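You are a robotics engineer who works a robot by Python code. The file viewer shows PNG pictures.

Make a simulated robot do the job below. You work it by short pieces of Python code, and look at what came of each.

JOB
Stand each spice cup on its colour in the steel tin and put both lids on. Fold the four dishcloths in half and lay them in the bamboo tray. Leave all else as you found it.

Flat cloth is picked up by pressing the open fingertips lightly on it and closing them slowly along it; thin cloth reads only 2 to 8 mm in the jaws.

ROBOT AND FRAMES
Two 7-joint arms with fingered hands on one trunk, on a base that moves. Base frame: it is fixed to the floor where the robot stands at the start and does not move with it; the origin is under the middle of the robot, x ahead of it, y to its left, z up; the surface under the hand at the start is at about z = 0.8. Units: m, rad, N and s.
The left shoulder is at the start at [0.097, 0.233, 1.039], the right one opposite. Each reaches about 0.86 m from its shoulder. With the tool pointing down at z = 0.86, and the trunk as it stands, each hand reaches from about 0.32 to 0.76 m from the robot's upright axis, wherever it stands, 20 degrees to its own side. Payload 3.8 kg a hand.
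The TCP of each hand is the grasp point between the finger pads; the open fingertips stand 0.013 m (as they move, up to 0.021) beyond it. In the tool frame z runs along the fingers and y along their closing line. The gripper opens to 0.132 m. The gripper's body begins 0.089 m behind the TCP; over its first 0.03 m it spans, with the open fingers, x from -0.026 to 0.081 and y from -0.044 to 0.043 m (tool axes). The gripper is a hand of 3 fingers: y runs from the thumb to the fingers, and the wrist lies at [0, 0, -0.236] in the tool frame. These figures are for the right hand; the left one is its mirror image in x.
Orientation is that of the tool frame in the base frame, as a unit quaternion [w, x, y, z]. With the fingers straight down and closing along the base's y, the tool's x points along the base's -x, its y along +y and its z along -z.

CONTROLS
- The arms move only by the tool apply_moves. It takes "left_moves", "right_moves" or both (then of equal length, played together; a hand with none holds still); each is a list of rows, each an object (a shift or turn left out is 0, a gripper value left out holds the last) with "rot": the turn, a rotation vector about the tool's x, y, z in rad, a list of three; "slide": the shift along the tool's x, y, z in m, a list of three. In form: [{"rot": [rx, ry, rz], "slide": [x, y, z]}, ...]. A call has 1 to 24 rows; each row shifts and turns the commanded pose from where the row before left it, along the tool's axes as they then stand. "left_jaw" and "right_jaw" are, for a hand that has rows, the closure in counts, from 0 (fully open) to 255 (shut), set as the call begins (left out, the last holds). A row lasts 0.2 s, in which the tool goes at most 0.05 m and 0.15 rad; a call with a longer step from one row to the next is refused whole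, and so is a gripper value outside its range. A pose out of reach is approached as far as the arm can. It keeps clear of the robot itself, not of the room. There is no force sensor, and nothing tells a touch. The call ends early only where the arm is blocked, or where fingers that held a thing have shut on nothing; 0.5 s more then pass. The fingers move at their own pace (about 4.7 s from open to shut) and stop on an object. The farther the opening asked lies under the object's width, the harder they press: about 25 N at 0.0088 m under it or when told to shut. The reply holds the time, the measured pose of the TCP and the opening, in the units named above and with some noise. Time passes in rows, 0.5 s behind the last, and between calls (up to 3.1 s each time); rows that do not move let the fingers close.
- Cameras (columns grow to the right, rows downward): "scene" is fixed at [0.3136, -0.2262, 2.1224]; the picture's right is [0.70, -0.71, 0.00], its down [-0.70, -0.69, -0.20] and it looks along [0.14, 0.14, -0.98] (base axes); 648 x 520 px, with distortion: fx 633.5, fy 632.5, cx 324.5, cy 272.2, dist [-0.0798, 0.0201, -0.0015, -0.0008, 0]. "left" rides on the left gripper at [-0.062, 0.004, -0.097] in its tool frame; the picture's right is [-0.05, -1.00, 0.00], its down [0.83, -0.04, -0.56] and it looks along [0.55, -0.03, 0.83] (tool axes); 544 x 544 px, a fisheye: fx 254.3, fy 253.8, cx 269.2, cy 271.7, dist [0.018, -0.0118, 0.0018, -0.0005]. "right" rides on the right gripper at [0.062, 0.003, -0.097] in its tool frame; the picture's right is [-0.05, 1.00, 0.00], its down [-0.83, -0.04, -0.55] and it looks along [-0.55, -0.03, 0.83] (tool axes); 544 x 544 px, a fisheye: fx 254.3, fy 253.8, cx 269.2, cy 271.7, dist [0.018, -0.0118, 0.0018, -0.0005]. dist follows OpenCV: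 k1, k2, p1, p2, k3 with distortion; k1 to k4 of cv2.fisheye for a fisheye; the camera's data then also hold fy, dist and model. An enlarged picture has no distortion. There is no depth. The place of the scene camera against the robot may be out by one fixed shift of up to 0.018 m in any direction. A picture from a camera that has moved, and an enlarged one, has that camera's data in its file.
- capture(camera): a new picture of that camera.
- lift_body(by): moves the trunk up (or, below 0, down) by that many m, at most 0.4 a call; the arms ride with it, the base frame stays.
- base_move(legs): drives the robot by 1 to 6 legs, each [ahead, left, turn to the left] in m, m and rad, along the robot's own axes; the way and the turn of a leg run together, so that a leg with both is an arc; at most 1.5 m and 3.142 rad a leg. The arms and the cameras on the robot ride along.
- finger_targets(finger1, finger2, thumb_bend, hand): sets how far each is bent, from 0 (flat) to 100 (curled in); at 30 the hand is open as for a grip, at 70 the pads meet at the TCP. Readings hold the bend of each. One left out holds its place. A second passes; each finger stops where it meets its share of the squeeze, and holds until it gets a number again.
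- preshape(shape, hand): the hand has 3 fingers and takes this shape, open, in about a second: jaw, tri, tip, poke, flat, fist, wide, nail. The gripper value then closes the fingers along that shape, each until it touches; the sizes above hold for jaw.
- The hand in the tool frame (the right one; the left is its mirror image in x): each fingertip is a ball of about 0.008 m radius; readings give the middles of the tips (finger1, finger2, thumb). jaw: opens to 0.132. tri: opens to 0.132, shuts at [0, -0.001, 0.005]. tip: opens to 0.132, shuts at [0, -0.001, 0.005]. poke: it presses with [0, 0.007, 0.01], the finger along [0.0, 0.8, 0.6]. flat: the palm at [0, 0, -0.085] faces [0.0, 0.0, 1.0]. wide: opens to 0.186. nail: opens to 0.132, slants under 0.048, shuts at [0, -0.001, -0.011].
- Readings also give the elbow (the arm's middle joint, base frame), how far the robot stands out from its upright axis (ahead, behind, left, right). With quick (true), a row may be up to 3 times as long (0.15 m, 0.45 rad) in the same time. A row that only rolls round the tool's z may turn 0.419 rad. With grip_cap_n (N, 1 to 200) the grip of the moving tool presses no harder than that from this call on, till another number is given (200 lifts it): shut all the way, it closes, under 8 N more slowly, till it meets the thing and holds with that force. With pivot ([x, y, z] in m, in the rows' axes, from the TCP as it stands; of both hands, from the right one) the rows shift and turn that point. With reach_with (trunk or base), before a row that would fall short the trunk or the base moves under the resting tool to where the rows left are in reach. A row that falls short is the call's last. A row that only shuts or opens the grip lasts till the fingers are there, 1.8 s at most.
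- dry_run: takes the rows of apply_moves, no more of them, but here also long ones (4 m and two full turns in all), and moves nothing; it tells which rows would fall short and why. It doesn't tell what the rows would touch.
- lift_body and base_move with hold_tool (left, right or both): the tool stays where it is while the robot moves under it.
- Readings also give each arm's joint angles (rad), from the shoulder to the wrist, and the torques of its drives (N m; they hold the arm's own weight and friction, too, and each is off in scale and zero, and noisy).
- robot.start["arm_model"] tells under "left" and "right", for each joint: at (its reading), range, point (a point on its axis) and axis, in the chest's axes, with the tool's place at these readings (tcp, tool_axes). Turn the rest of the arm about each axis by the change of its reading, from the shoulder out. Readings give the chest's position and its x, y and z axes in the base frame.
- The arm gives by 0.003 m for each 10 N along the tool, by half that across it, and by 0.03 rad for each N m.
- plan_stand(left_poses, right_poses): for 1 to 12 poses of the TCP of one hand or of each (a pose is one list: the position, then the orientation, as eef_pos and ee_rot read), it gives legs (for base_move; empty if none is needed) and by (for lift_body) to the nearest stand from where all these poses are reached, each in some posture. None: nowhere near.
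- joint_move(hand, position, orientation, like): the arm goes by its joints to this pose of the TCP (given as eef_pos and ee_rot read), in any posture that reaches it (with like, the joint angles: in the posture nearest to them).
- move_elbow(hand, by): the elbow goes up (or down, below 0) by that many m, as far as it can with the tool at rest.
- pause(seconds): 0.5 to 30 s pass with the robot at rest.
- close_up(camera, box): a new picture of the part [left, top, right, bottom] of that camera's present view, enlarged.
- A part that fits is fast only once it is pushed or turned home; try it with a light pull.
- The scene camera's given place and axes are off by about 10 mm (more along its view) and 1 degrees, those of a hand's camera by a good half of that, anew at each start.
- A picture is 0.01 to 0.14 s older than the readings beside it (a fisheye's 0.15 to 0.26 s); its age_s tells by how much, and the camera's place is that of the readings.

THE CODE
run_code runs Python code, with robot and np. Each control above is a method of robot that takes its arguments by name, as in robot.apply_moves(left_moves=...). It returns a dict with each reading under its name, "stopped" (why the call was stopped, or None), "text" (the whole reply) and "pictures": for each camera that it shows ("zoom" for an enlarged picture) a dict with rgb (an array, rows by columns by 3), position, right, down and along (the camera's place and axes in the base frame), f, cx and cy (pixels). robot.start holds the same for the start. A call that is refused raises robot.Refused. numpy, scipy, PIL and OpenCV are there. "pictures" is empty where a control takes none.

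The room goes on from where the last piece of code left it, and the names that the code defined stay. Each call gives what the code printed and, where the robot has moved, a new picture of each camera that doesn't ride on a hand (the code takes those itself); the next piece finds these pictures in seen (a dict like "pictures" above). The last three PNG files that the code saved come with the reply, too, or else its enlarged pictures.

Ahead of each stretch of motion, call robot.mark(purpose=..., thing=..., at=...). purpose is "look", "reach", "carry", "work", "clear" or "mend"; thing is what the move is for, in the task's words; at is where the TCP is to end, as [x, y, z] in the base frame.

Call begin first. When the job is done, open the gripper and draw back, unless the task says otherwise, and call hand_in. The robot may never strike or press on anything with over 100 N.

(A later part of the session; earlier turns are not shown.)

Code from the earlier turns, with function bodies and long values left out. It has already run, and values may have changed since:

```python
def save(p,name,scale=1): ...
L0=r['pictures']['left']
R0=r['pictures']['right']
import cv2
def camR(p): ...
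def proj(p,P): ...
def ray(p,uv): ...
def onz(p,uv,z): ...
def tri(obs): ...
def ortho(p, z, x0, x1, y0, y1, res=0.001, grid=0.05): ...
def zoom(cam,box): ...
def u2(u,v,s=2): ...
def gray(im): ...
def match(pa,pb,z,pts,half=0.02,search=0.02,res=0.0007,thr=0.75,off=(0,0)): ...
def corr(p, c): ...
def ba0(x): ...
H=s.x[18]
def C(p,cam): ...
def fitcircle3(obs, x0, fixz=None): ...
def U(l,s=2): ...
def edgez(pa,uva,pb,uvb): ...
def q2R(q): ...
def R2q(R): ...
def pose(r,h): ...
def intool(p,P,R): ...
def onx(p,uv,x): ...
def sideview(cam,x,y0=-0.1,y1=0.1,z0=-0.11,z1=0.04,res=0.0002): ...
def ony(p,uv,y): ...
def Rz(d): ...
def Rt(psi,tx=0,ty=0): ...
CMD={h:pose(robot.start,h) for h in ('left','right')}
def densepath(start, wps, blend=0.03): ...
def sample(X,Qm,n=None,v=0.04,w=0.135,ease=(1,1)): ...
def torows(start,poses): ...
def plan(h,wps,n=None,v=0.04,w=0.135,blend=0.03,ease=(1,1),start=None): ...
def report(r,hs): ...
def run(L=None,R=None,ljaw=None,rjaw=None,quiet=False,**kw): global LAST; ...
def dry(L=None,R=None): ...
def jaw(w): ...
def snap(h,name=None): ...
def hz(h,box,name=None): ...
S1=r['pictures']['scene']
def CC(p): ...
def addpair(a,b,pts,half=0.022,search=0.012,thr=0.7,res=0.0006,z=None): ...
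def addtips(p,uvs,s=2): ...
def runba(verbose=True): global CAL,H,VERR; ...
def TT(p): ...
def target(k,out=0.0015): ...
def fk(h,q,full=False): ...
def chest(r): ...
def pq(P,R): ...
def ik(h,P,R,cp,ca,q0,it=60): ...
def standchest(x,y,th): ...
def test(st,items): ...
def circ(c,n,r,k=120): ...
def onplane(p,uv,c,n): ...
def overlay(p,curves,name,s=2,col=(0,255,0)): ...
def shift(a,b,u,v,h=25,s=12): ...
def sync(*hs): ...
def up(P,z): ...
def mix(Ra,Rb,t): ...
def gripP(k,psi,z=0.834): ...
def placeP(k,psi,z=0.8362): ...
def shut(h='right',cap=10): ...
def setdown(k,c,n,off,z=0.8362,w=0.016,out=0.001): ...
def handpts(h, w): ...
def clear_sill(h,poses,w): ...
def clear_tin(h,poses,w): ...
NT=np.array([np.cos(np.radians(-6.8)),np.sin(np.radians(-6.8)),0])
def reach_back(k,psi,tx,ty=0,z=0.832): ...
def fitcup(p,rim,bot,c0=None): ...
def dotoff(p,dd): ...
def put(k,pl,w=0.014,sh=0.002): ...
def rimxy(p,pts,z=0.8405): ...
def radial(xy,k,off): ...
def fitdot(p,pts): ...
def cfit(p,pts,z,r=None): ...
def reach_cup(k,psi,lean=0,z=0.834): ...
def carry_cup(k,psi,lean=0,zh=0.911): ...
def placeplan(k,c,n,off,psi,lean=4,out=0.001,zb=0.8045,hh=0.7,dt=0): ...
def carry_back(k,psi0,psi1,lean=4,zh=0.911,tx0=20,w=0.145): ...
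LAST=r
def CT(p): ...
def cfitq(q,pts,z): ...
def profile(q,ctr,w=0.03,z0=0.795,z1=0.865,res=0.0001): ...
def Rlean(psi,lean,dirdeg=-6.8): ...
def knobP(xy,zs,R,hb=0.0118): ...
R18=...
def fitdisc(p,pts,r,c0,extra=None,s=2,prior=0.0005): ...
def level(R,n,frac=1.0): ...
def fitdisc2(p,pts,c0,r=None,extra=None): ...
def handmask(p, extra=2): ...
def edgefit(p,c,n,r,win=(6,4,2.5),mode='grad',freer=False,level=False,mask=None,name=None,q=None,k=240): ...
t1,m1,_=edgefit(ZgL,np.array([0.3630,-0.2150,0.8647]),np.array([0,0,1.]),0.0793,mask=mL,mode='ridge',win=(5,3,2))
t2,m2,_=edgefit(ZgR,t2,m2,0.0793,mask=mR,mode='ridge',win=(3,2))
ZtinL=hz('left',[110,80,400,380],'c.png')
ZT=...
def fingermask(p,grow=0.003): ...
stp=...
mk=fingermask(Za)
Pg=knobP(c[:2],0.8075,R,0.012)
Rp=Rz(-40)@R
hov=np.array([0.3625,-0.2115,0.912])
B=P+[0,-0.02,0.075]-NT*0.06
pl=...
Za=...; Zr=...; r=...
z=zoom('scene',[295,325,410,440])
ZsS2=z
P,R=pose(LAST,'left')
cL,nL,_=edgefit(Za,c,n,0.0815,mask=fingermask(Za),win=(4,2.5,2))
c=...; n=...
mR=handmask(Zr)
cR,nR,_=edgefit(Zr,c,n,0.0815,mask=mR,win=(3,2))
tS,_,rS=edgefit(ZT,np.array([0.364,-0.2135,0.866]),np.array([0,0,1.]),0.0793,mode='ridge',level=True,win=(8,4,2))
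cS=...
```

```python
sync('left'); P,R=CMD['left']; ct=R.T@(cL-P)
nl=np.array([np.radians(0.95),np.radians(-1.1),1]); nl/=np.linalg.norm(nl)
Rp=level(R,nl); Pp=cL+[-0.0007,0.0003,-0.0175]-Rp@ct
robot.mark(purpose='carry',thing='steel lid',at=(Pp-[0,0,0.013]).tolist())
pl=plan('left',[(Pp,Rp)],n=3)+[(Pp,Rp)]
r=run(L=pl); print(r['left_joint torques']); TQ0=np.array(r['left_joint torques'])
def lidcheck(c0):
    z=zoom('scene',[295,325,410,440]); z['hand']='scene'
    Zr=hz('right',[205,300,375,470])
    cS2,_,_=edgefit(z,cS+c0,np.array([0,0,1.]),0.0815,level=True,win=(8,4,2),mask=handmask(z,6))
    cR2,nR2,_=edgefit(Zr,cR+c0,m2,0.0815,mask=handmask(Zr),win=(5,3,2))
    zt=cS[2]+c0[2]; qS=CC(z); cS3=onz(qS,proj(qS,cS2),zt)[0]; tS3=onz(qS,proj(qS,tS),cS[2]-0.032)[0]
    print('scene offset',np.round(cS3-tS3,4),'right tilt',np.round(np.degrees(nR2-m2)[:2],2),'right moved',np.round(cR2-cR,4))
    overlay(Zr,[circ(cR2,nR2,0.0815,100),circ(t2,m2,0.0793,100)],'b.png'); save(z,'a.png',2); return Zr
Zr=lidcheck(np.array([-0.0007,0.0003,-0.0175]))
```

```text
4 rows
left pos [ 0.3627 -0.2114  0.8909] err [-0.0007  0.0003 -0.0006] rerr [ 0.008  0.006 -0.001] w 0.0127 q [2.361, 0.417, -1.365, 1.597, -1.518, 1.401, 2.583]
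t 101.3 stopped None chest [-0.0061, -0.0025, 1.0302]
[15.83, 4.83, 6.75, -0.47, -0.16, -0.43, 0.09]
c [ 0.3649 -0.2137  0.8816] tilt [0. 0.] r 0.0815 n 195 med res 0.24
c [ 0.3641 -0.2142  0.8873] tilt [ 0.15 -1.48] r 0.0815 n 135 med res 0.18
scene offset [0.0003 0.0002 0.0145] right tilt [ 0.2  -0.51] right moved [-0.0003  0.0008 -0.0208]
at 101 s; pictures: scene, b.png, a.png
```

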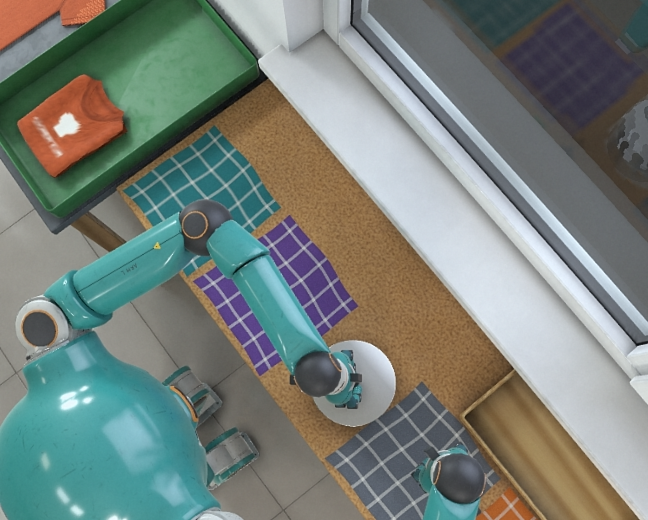

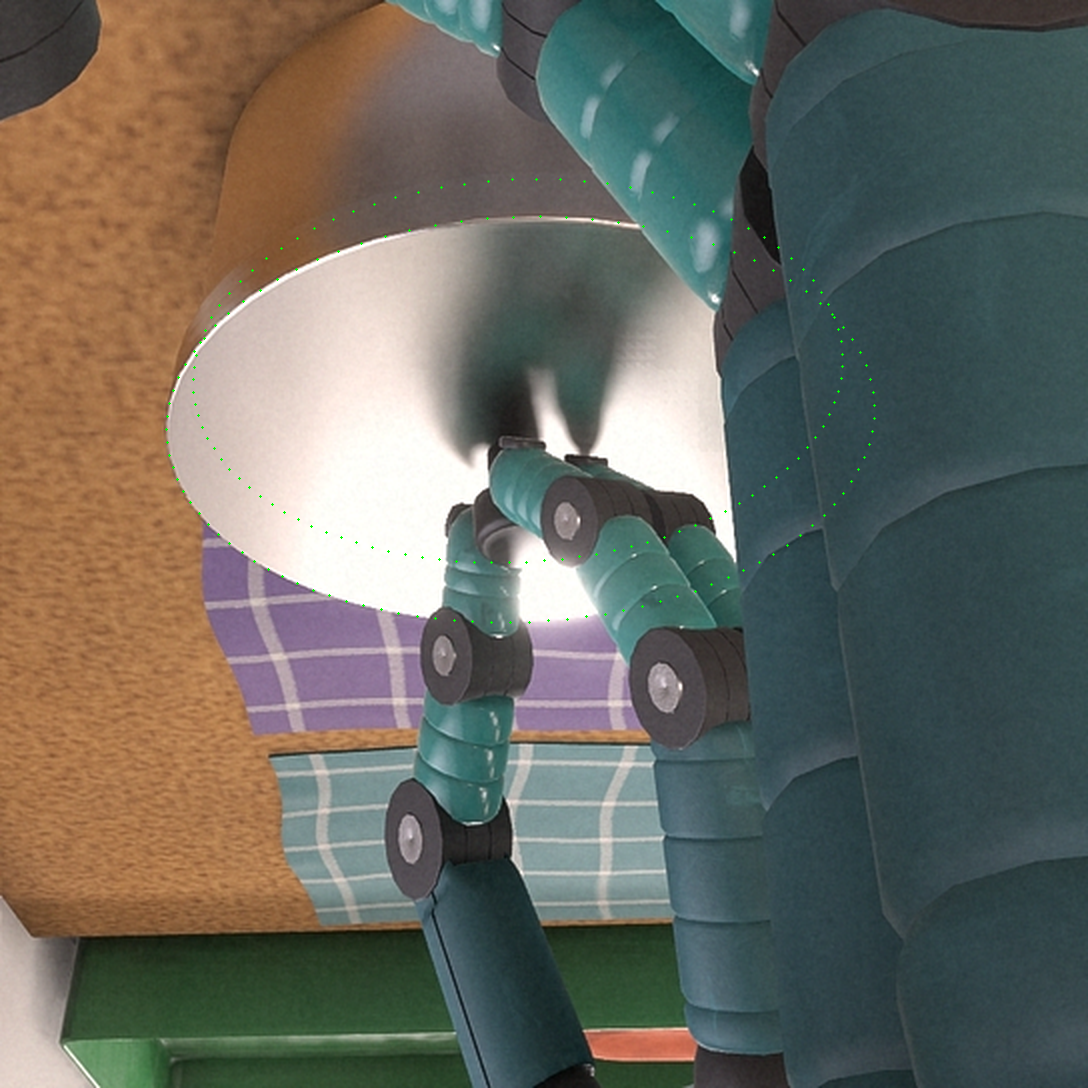

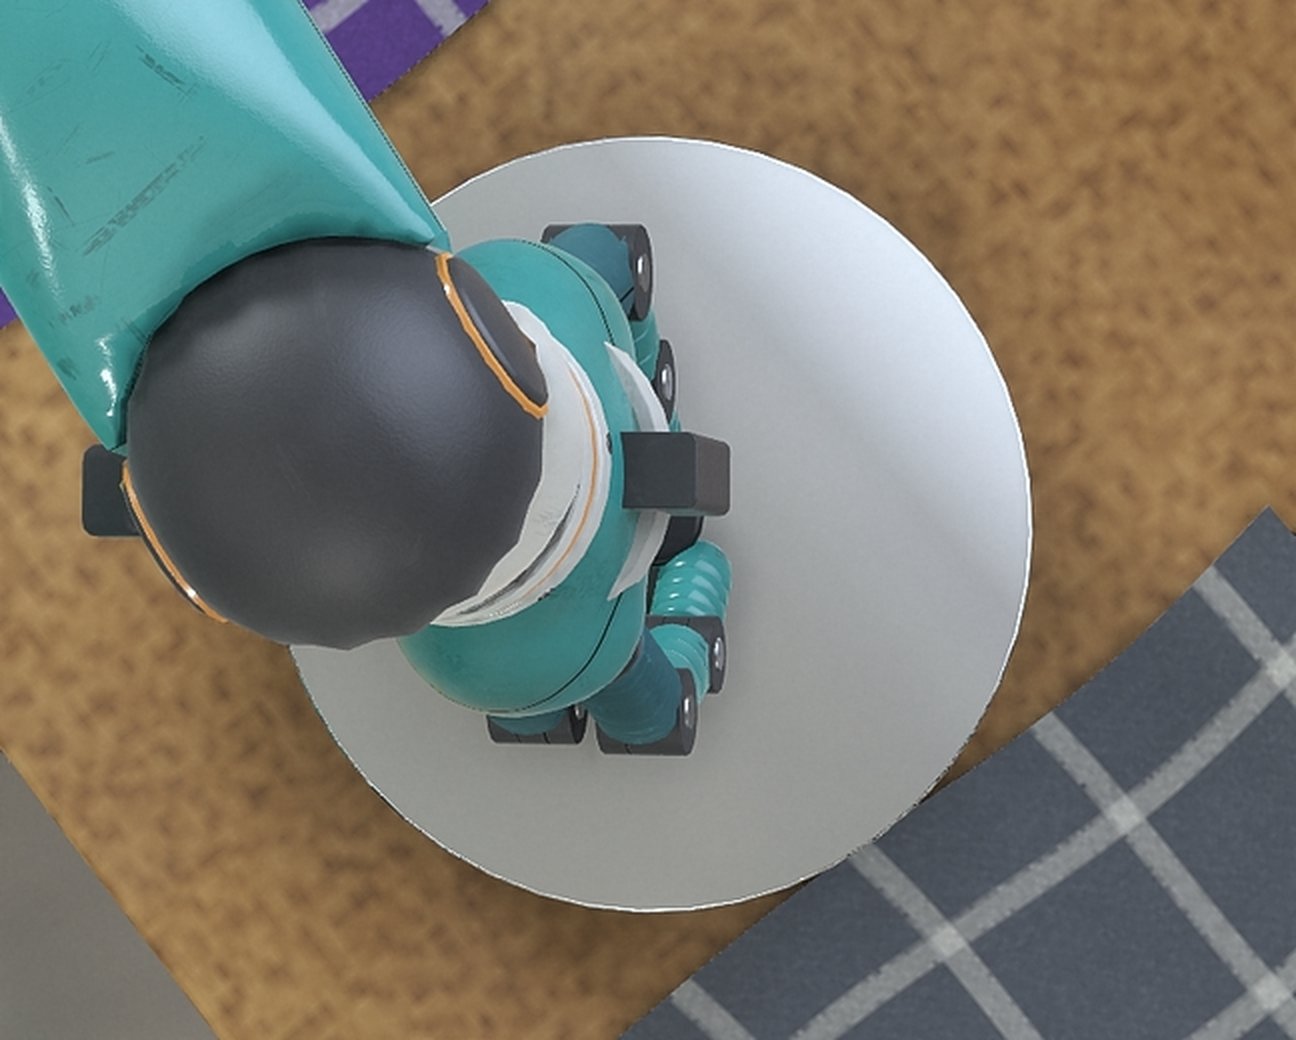

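```python
P,R=CMD['left']; Ptop=P.copy()
Pp=P+[-0.0002,-0.0002,-0.017]
robot.mark(purpose='work',thing='steel lid',at=Pp.tolist())
pl=[(P+(Pp-P)*t,R) for t in (0.2,0.45,0.68,0.86,1,1)]
r=run(L=pl); print(np.round(np.array(r['left_joint torques'])-TQ0,2),r['left_fingertips'])
def force(h,r,t0):
    cp,ca=chest(r); P,R,pts,axs=fk(h,r[h+'_joint angles'],True); J=np.array([np.cross(a,P-p) for a,p in zip(axs,pts)])
    return np.round(ca.T@np.linalg.lstsq(J,np.array(r[h+'_joint torques'])-t0,rcond=None)[0],1)
print('force',force('left',r,TQ0))
Zr=lidcheck(np.array([-0.0007,0.0003,-0.0315]))
Za=hz('left',[100,70,410,380],'c.png')
```

```text
6 rows
left pos [ 0.3627 -0.2118  0.8813] err [-0.0005  0.0001  0.0068] rerr [-0.003  0.002  0.002] w 0.0133 q [2.344, 0.417, -1.374, 1.611, -1.543, 1.381, 2.597]
t 102.8 stopped None chest [-0.0065, -0.0022, 1.0305]
[-4.19 -2.29 -3.61  1.01  0.58  0.16 -0.09] [[-0.012, 0.0109, 0.0039], [0.0118, 0.0148, 0.005], [0.0003, -0.0146, 0.0031]]
force [ -0.5  -0.7 -10.7]
c [ 0.3654 -0.2136  0.872 ] tilt [0. 0.] r 0.0815 n 203 med res 0.25
c [ 0.3642 -0.2141  0.8767] tilt [ 0.06 -1.15] r 0.0815 n 129 med res 0.23
scene offset [0.001  0.0002 0.0005] right tilt [ 0.11 -0.18] right moved [-0.0001  0.0009 -0.0314]
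at 103 s; pictures: scene, b.png, a.png, c.png
```

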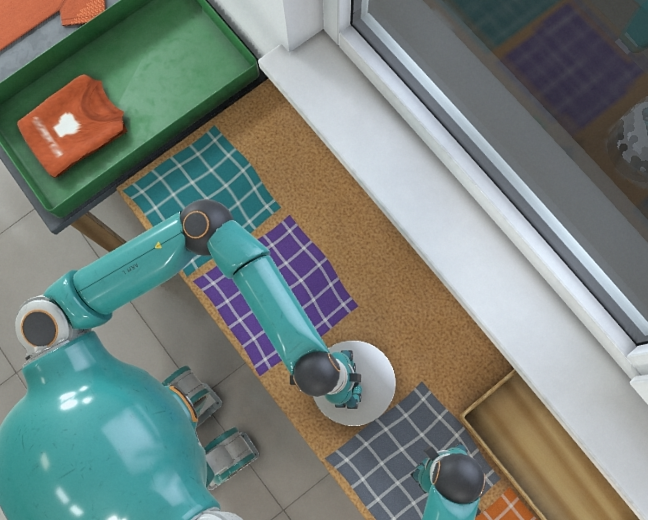

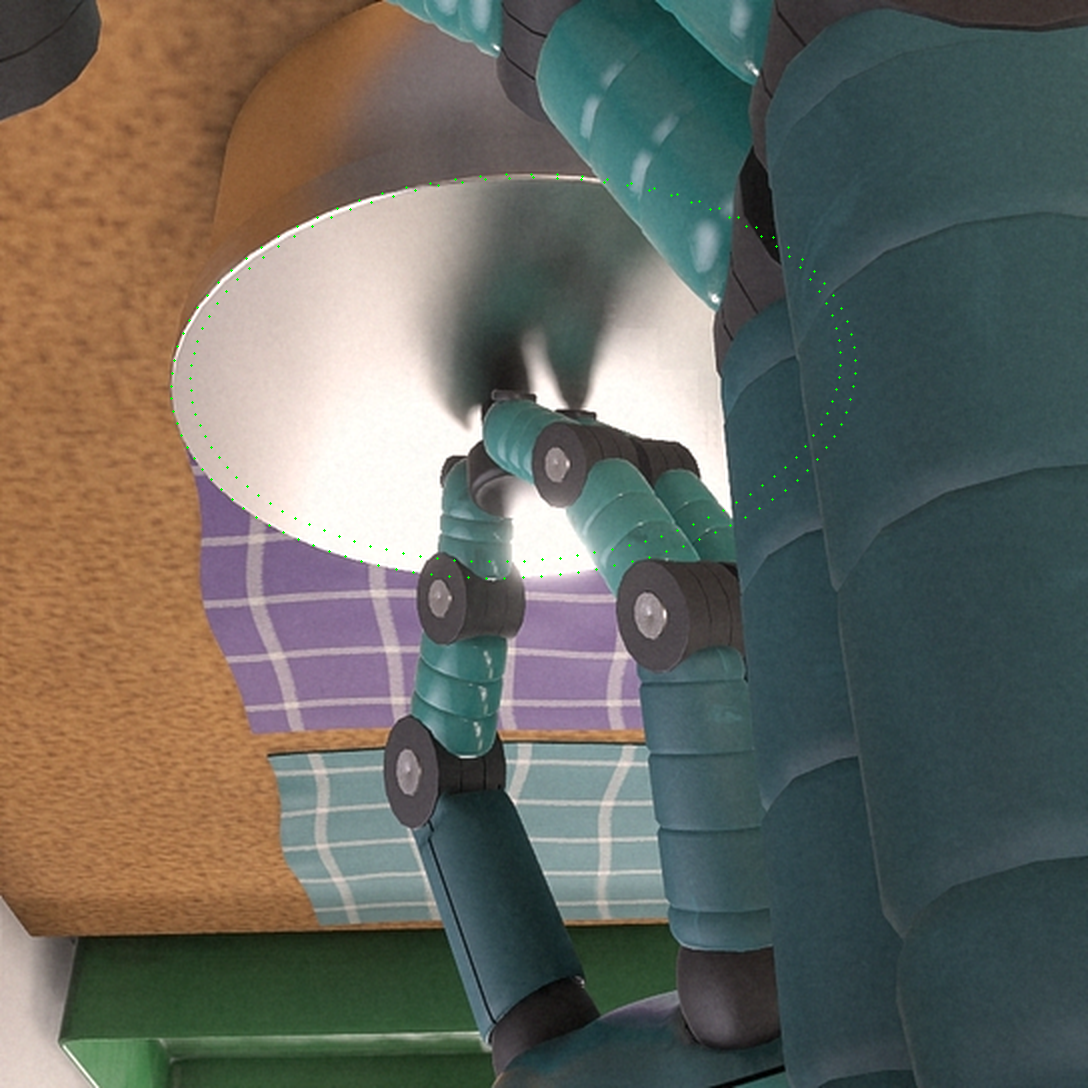

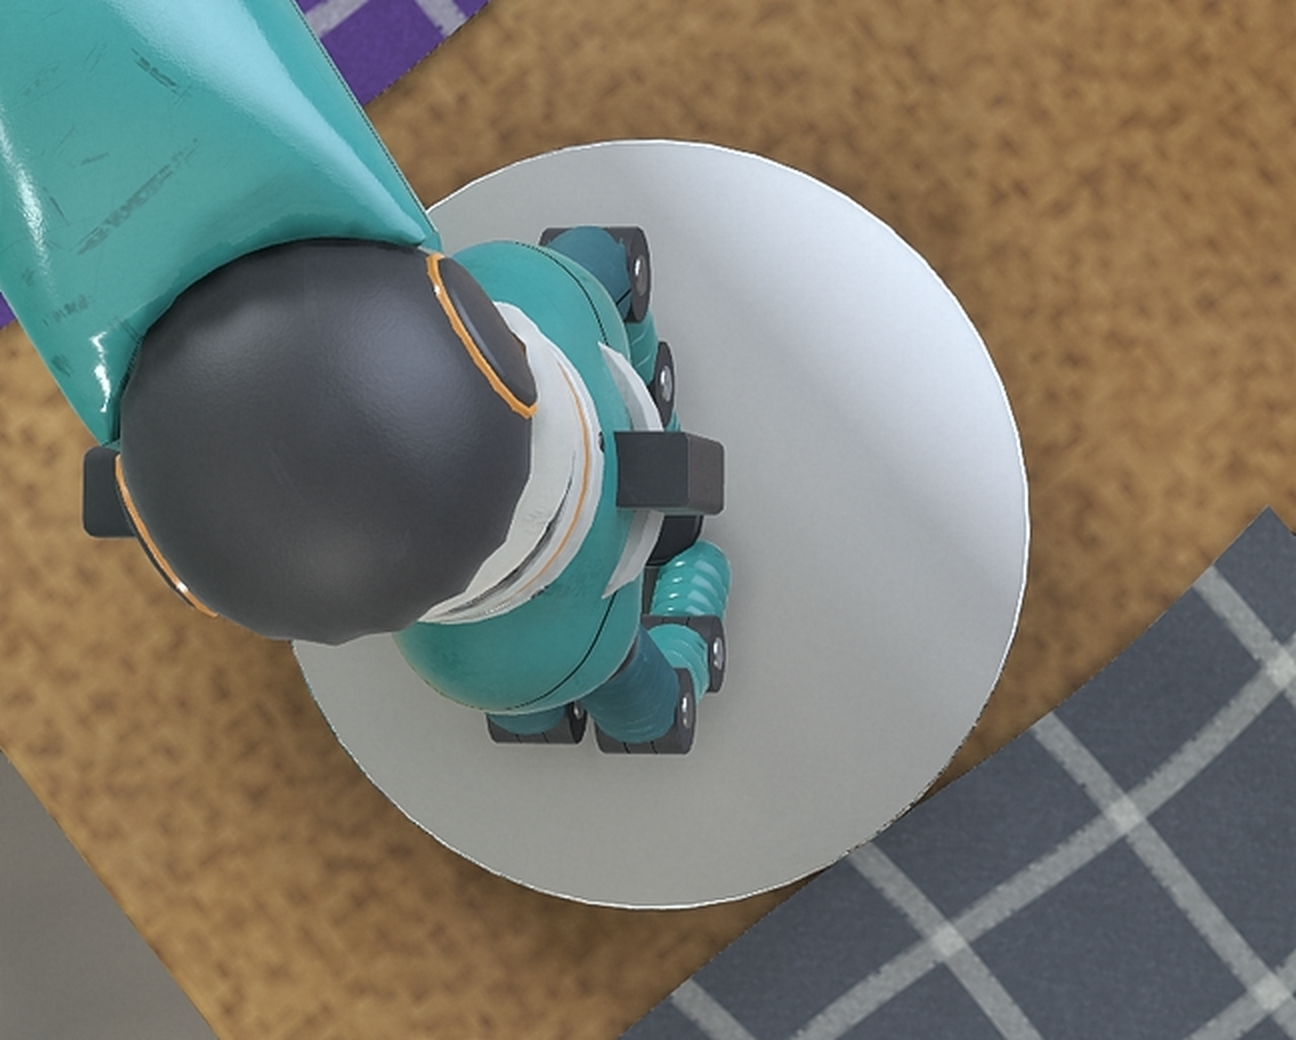

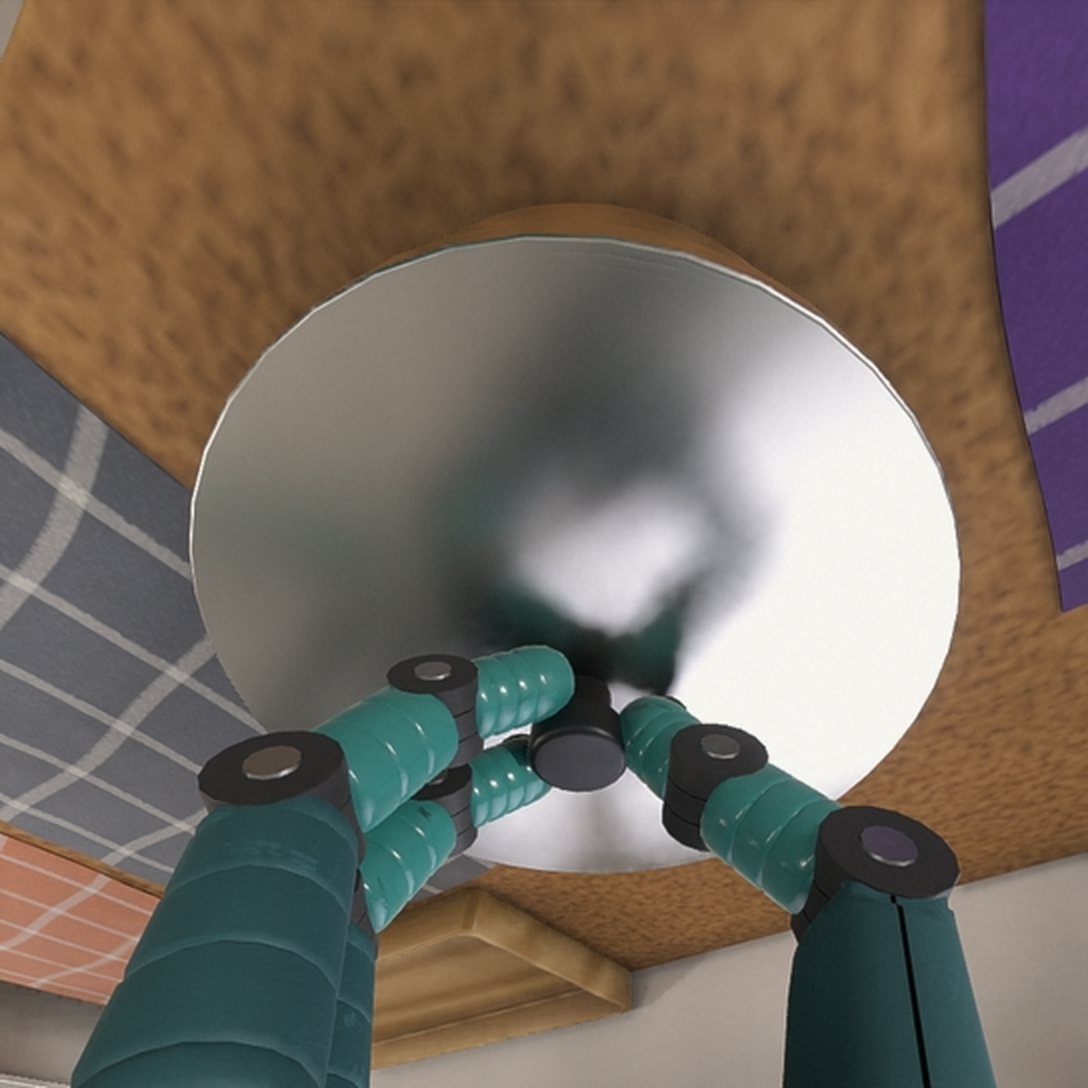

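```python
P,R=CMD['left']
Pp=P+[0,0,-0.005]
robot.mark(purpose='work',thing='steel lid',at=Pp.tolist())
r=run(L=[(P+[0,0,-0.0025],R),(Pp,R),(Pp,R)]); print('force',force('left',r,TQ0),r['left_fingertips'])
Zp=lidcheck(np.array([-0.0007,0.0003,-0.0315]))
zhome=r['left_eef_pos'][2]
Pu=up(Pp,zhome+0.0055)
robot.mark(purpose='work',thing='steel lid',at=Pu.tolist())
r=run(L=[(Pp+(Pu-Pp)*t,R) for t in (0.4,0.7,0.9,1,1)]); print('force',force('left',r,TQ0),r['left_fingertips'])
Zu=lidcheck(np.array([-0.0007,0.0003,-0.028]))
print('tin wall shift',[shift(Zp,Zu,*k,h=22) for k in ((240,130),(300,60))])
save(np.hstack([Zp['rgb'][:300,50:350],Zu['rgb'][:300,50:350]]),'c.png',3)
```

```text
3 rows
left pos [ 0.3624 -0.2121  0.881 ] err [-0.0008 -0.0002  0.0115] rerr [-0.007  0.002  0.004] w 0.0137 q [2.342, 0.417, -1.374, 1.611, -1.546, 1.379, 2.599]
t 103.5 stopped None chest [-0.0069, -0.0018, 1.0306]
force [ -0.4  -2.1 -20.5] [[-0.012, 0.0109, 0.0039], [0.0118, 0.0136, 0.0049], [-0.0004, -0.0141, 0.0021]]
c [ 0.3654 -0.2137  0.8719] tilt [0. 0.] r 0.0815 n 206 med res 0.25
c [ 0.3641 -0.2142  0.877 ] tilt [ 0.16 -1.1 ] r 0.0815 n 129 med res 0.21
scene offset [0.001  0.0002 0.0005] right tilt [ 0.21 -0.13] right moved [-0.0003  0.0008 -0.0311]
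5 rows
left pos [ 0.3628 -0.2118  0.8866] err [-0.0004  0.0001  0.0001] rerr [0.002 0.002 0.001] w 0.0133 q [2.353, 0.417, -1.367, 1.604, -1.532, 1.395, 2.59]
t 104.6 stopped None chest [-0.006, -0.0024, 1.0302]
force [-0.2 -0.3  0.9] [[-0.0129, 0.0114, 0.0056], [0.0116, 0.0152, 0.0042], [-0.0004, -0.0141, 0.0021]]
c [ 0.3654 -0.2137  0.8762] tilt [0. 0.] r 0.0815 n 199 med res 0.25
c [ 0.3637 -0.2148  0.8813] tilt [ 0.29 -0.62] r 0.0815 n 133 med res 0.15
scene offset [0.001  0.0002 0.004 ] right tilt [0.34 0.34] right moved [-0.0006  0.0002 -0.0268]
tin wall shift [(2, 1, 0.94), (2, 1, 0.93)]
at 105 s; pictures: scene, b.png, a.png, c.png
```

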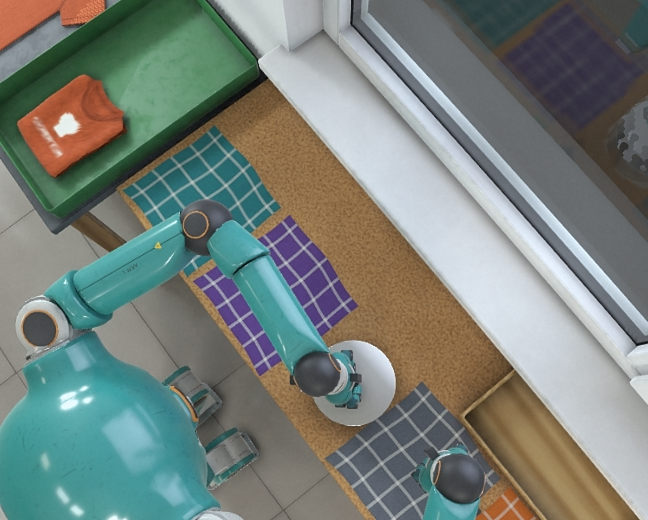

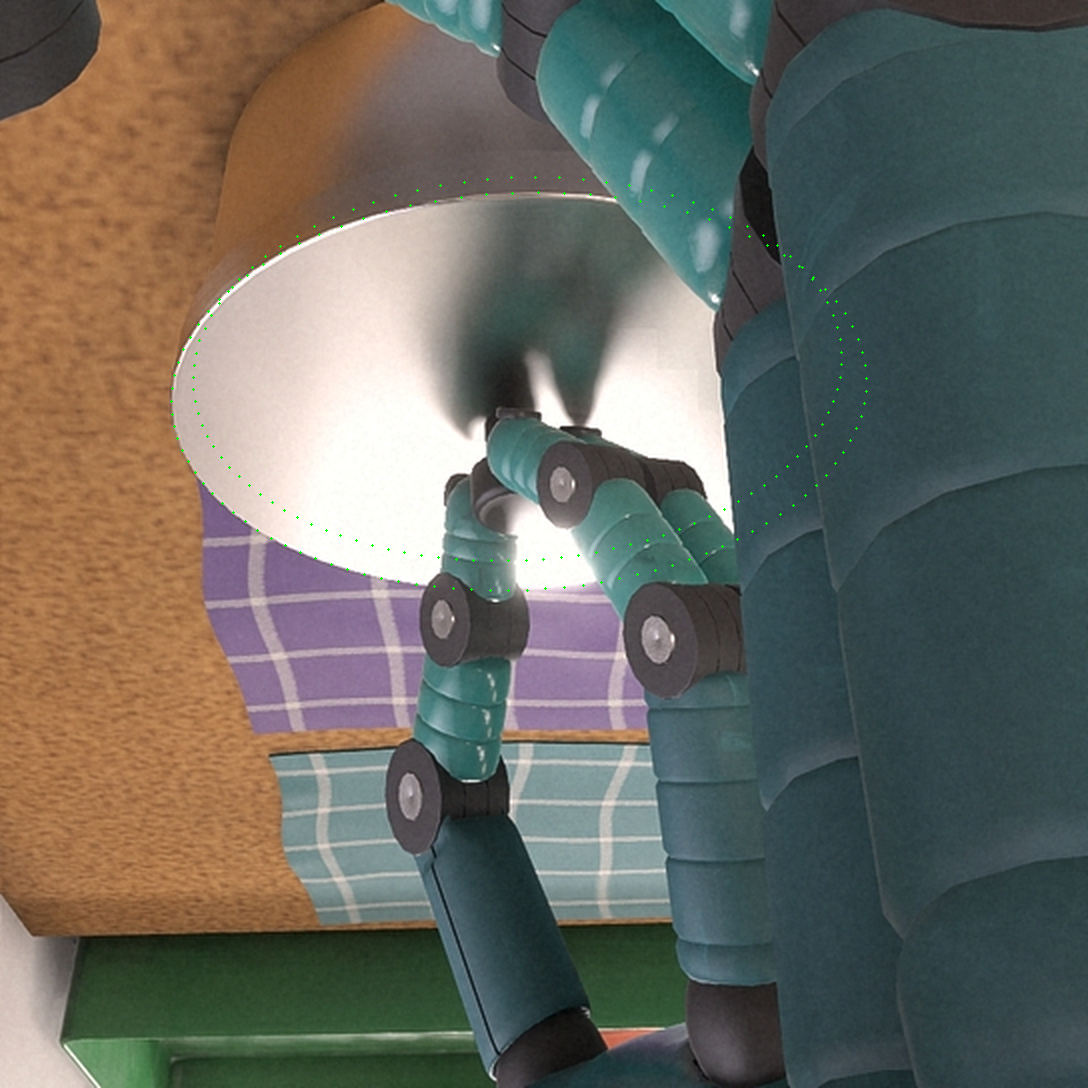

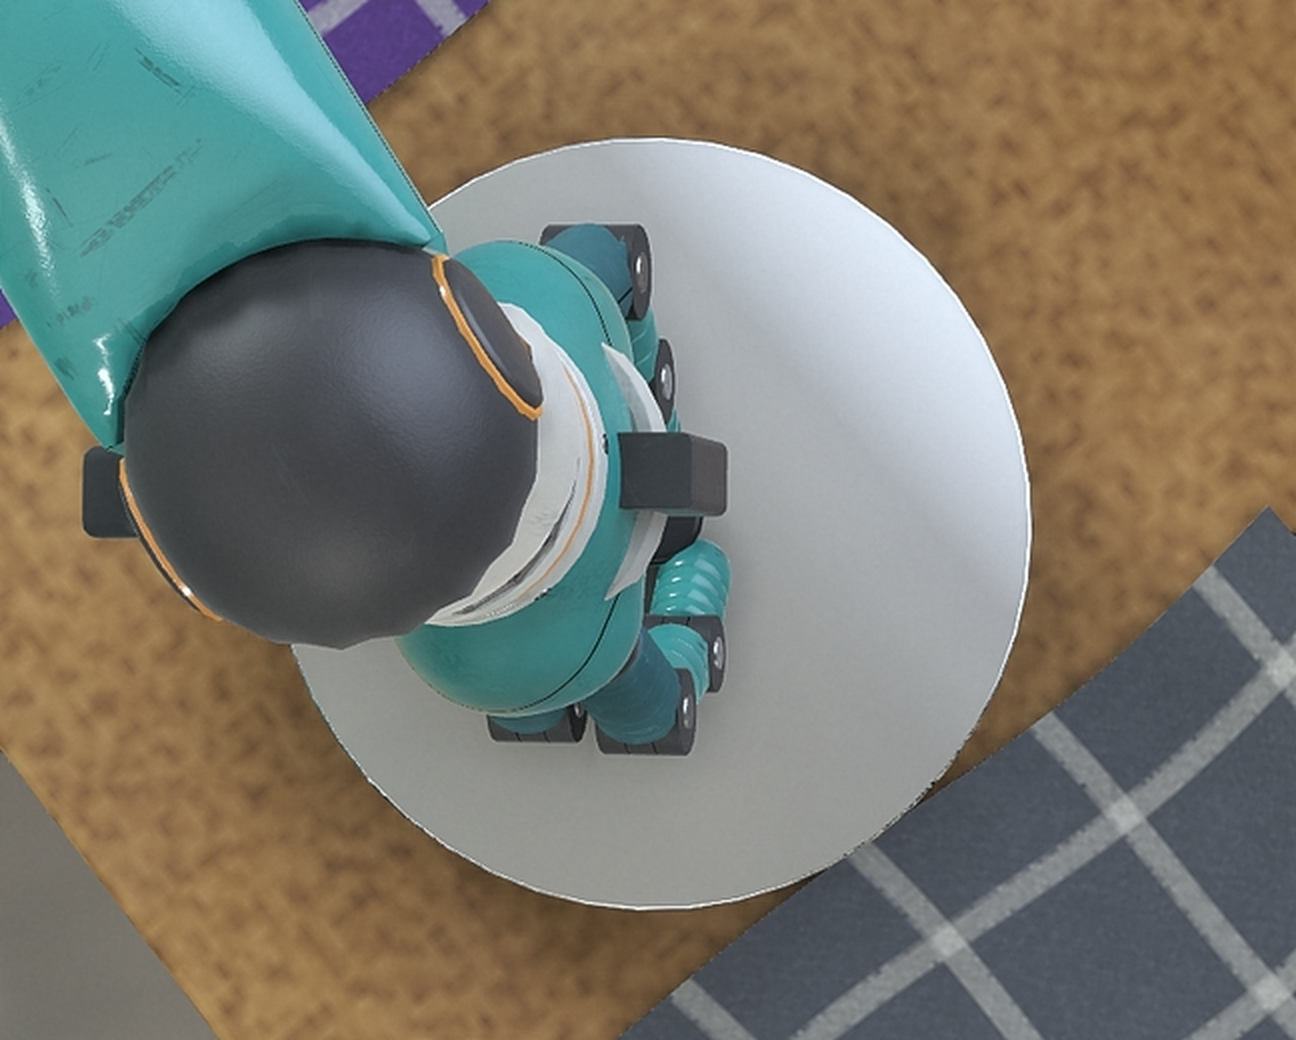

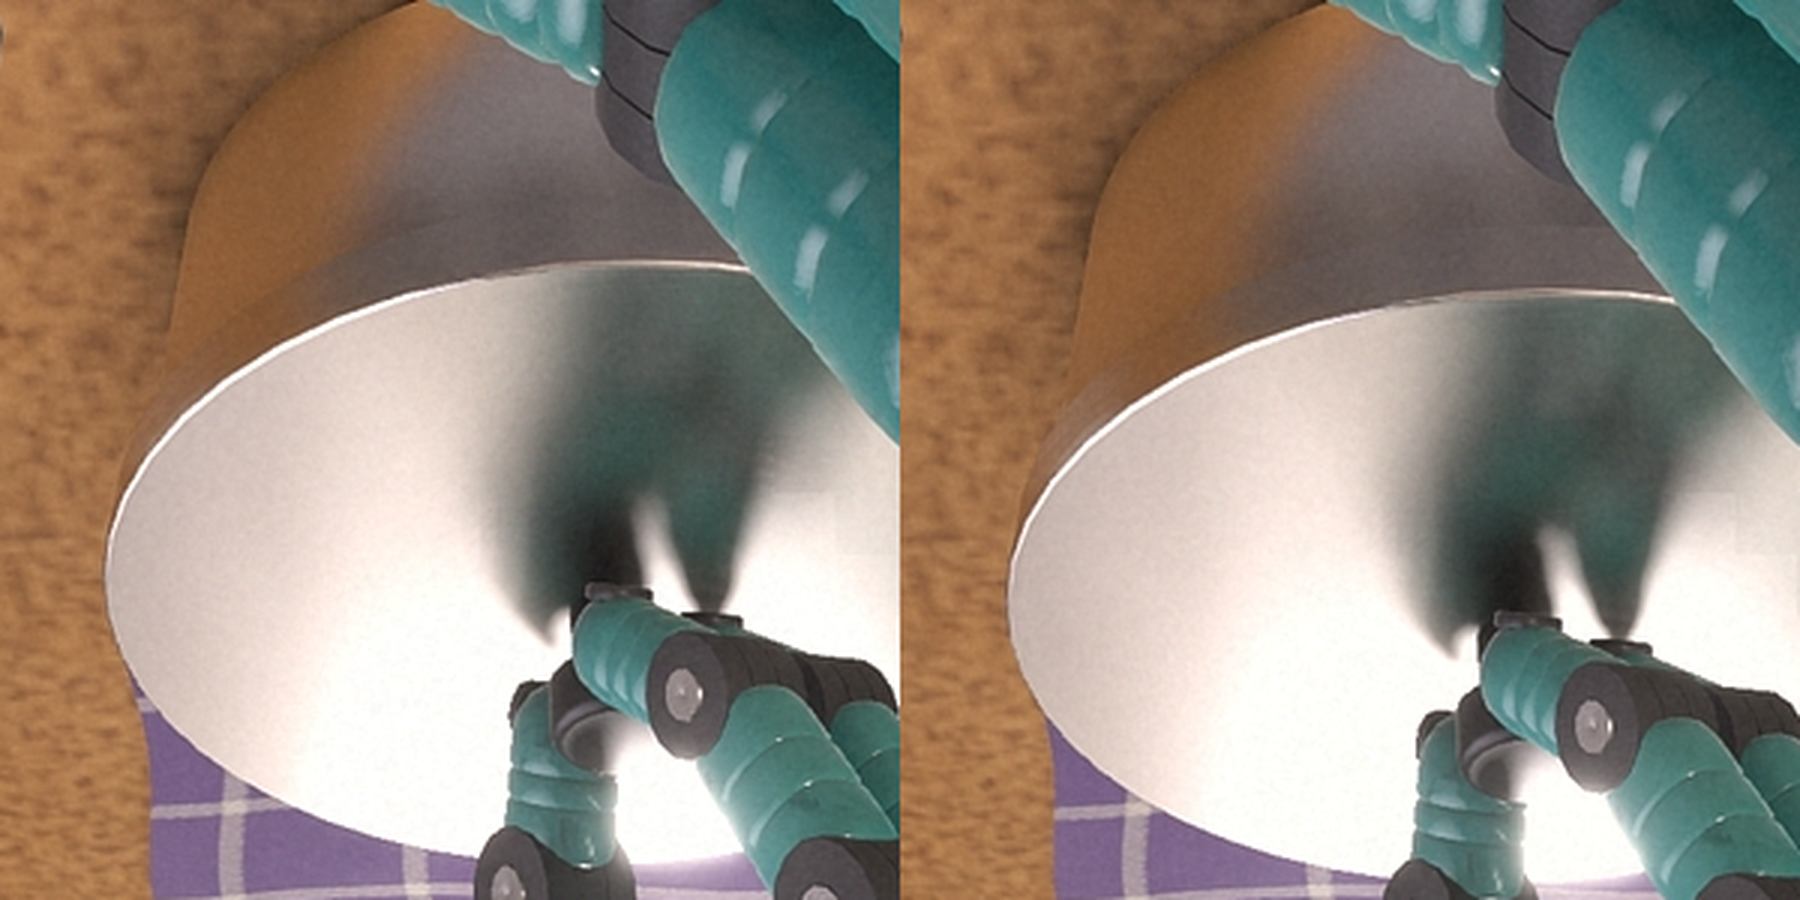

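```python
P,R=CMD['left']
Pp=up(P,zhome-0.020)
robot.mark(purpose='work',thing='steel lid',at=up(P,zhome).tolist())
r=run(L=[(P+(Pp-P)*t,R) for t in (0.18,0.4,0.62,0.84,1,1)],grip_cap_n=30); print('force',force('left',r,TQ0),r['left_fingertips'])
Zp2=lidcheck(np.array([-0.0007,0.0003,-0.0315]))
```

```text
6 rows
left pos [ 0.3619 -0.212   0.8798] err [-0.0013 -0.0001  0.0188] rerr [-0.013 -0.     0.004] w 0.0148 q [2.335, 0.421, -1.374, 1.62, -1.557, 1.374, 2.606]
t 106.0 stopped None chest [-0.0076, -0.0015, 1.0305]
force [ -0.3  -2.  -32.5] [[-0.0116, 0.0096, 0.0023], [0.0121, 0.0134, 0.0058], [-0.0004, -0.0141, 0.0021]]
c [ 0.3649 -0.2134  0.8719] tilt [0. 0.] r 0.0815 n 206 med res 0.25
c [ 0.3634 -0.2144  0.877 ] tilt [ 0.15 -1.05] r 0.0815 n 135 med res 0.24
scene offset [0.0005 0.0004 0.0005] right tilt [ 0.2  -0.09] right moved [-0.001   0.0007 -0.0311]
at 106 s; pictures: scene, b.png, a.png
```

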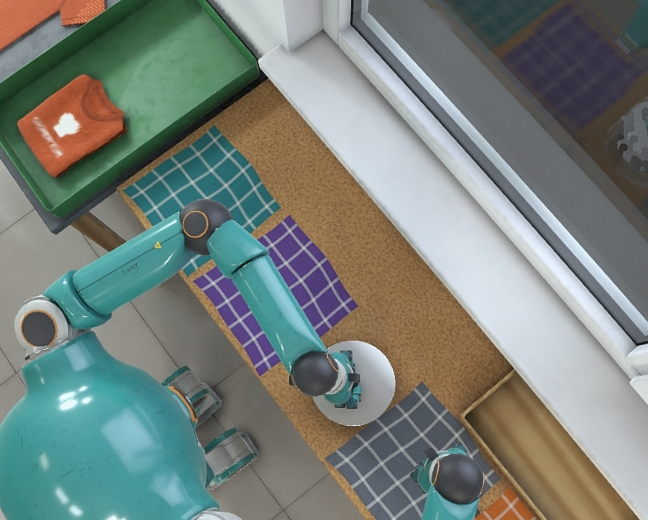

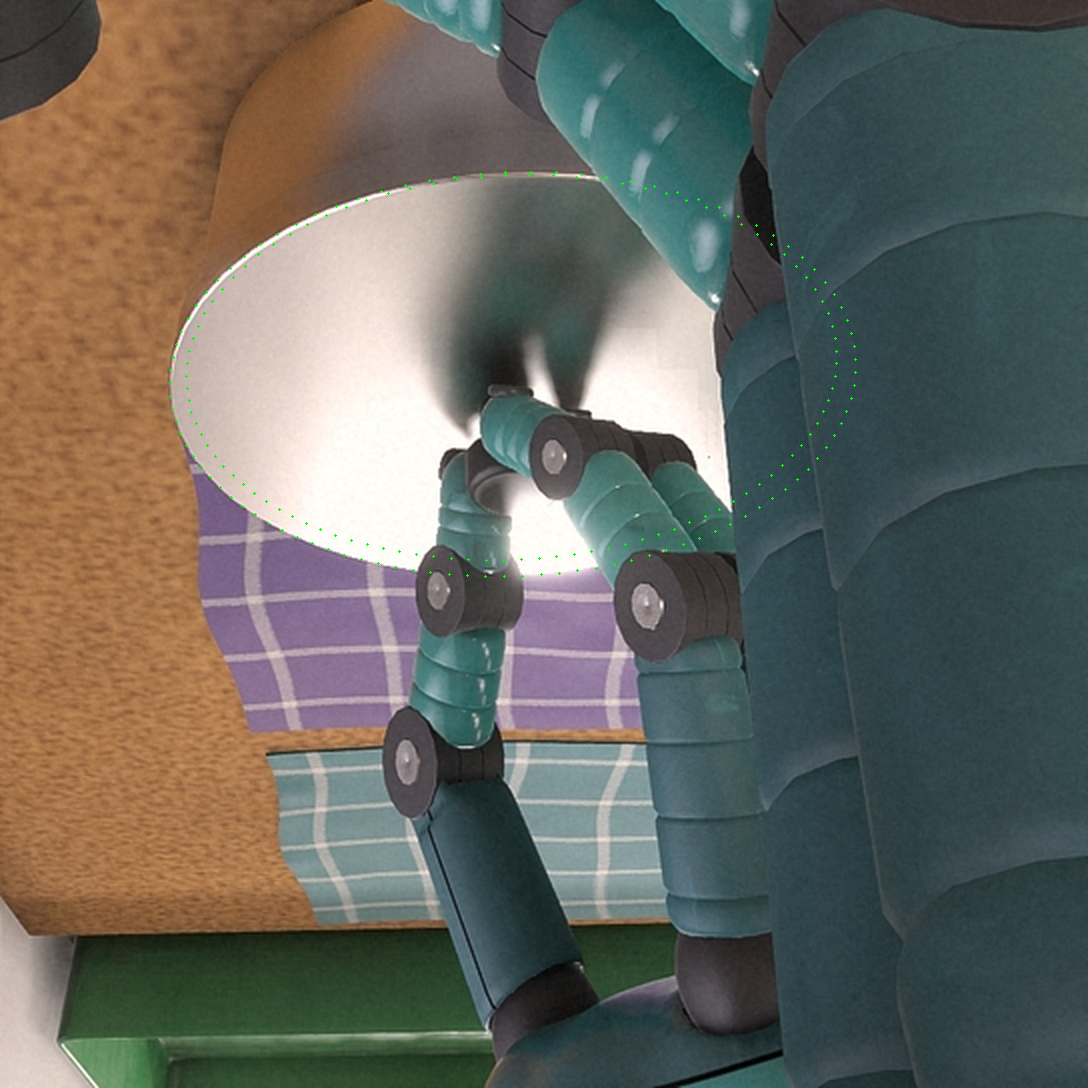

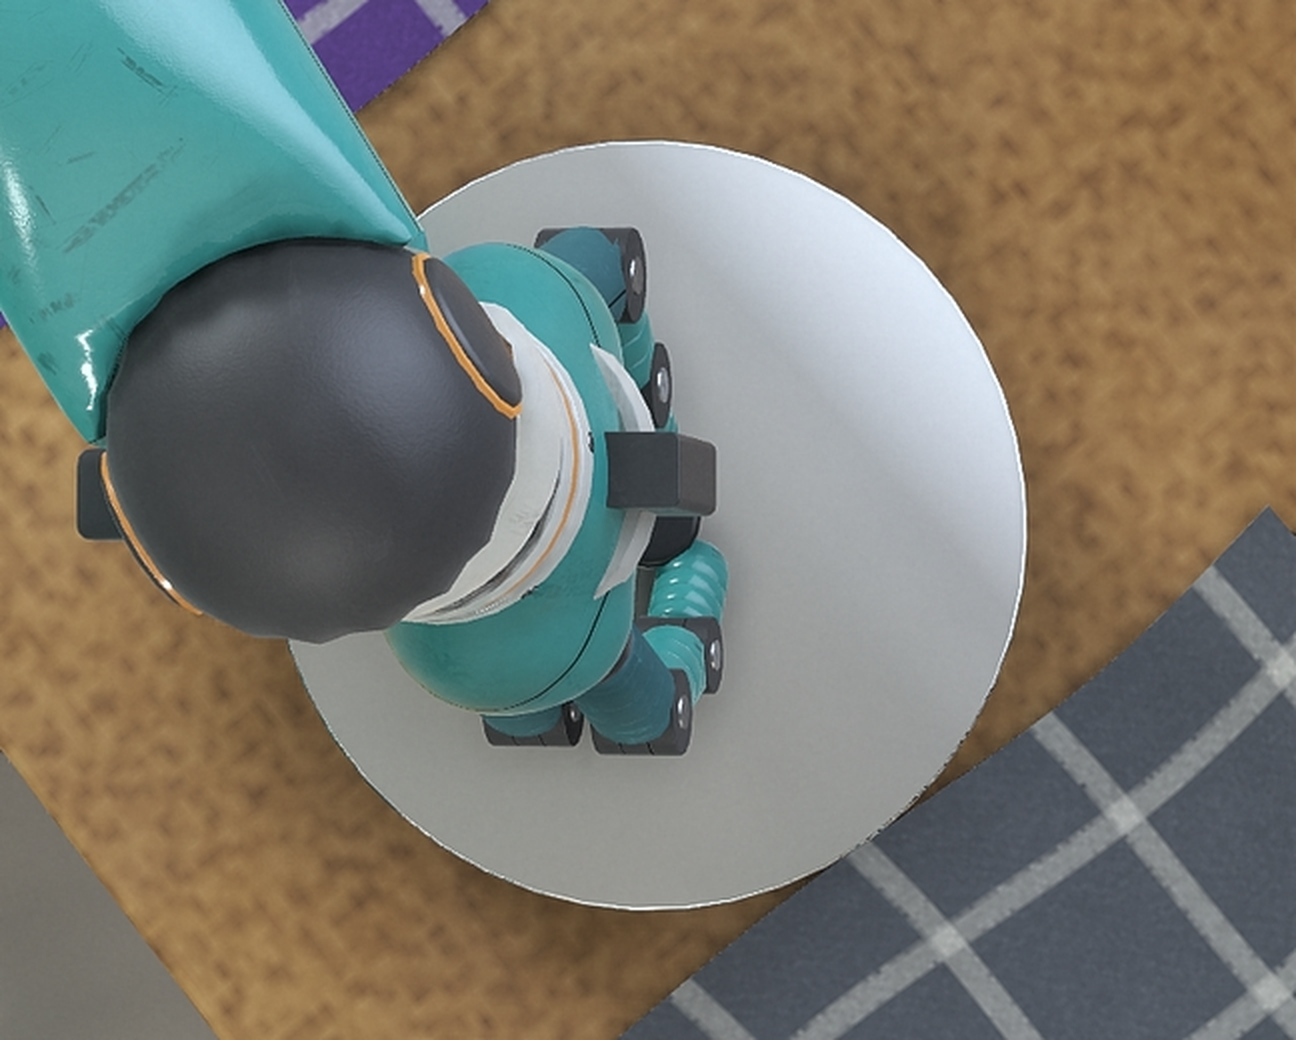

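```python
P,R=CMD['left']; Pu=up(P,0.8808)
robot.mark(purpose='clear',thing='steel lid',at=Pu.tolist())
r=run(L=[((P+Pu)/2,R),(Pu,R)],quiet=True)
r=run(L=[(Pu,R),(Pu+[0,0,0.001],R)],ljaw=jaw(0.04))
TH=np.radians(-6.8); LT=np.array([-np.sin(TH),np.cos(TH),0]); TB=np.array([NT,LT,[0,0,1.]])
def T2B(p): return np.asarray(p,float)@TB
def B2T(p): return np.asarray(p,float)@TB.T
def tcam(q):
    o=dict(q)
    for k in ('position','right','down','along'): o[k]=B2T(q[k])
    return o
def torth(p,z,n0,n1,l0,l1,res=0.001,grid=0.05,true=True): return ortho(tcam(CT(p) if true else CC(p)),z,n0,n1,l0,l1,res,grid)
save(np.vstack([torth(S1,H+0.001,0.2,0.72,-0.9,0.55),torth(R0,H+0.001,0.2,0.72,-0.9,0.55)]),'a.png')
save(np.vstack([torth(R18,H+0.001,0.2,0.72,-0.9,0.55),torth(L0,H+0.001,0.2,0.72,-0.9,0.55)]),'b.png')
Zq=hz('right',[130,0,430,150],'c.png')
```

```text
2 rows
left pos [ 0.3627 -0.2111  0.8824] err [-0.0005  0.0008  0.0006] rerr [0.001 0.005 0.001] w 0.0392 q [2.344, 0.417, -1.368, 1.611, -1.541, 1.391, 2.595]
t 108.3 stopped None chest [-0.006, -0.0024, 1.0305]
at 108 s; pictures: scene, a.png, b.png, c.png
```

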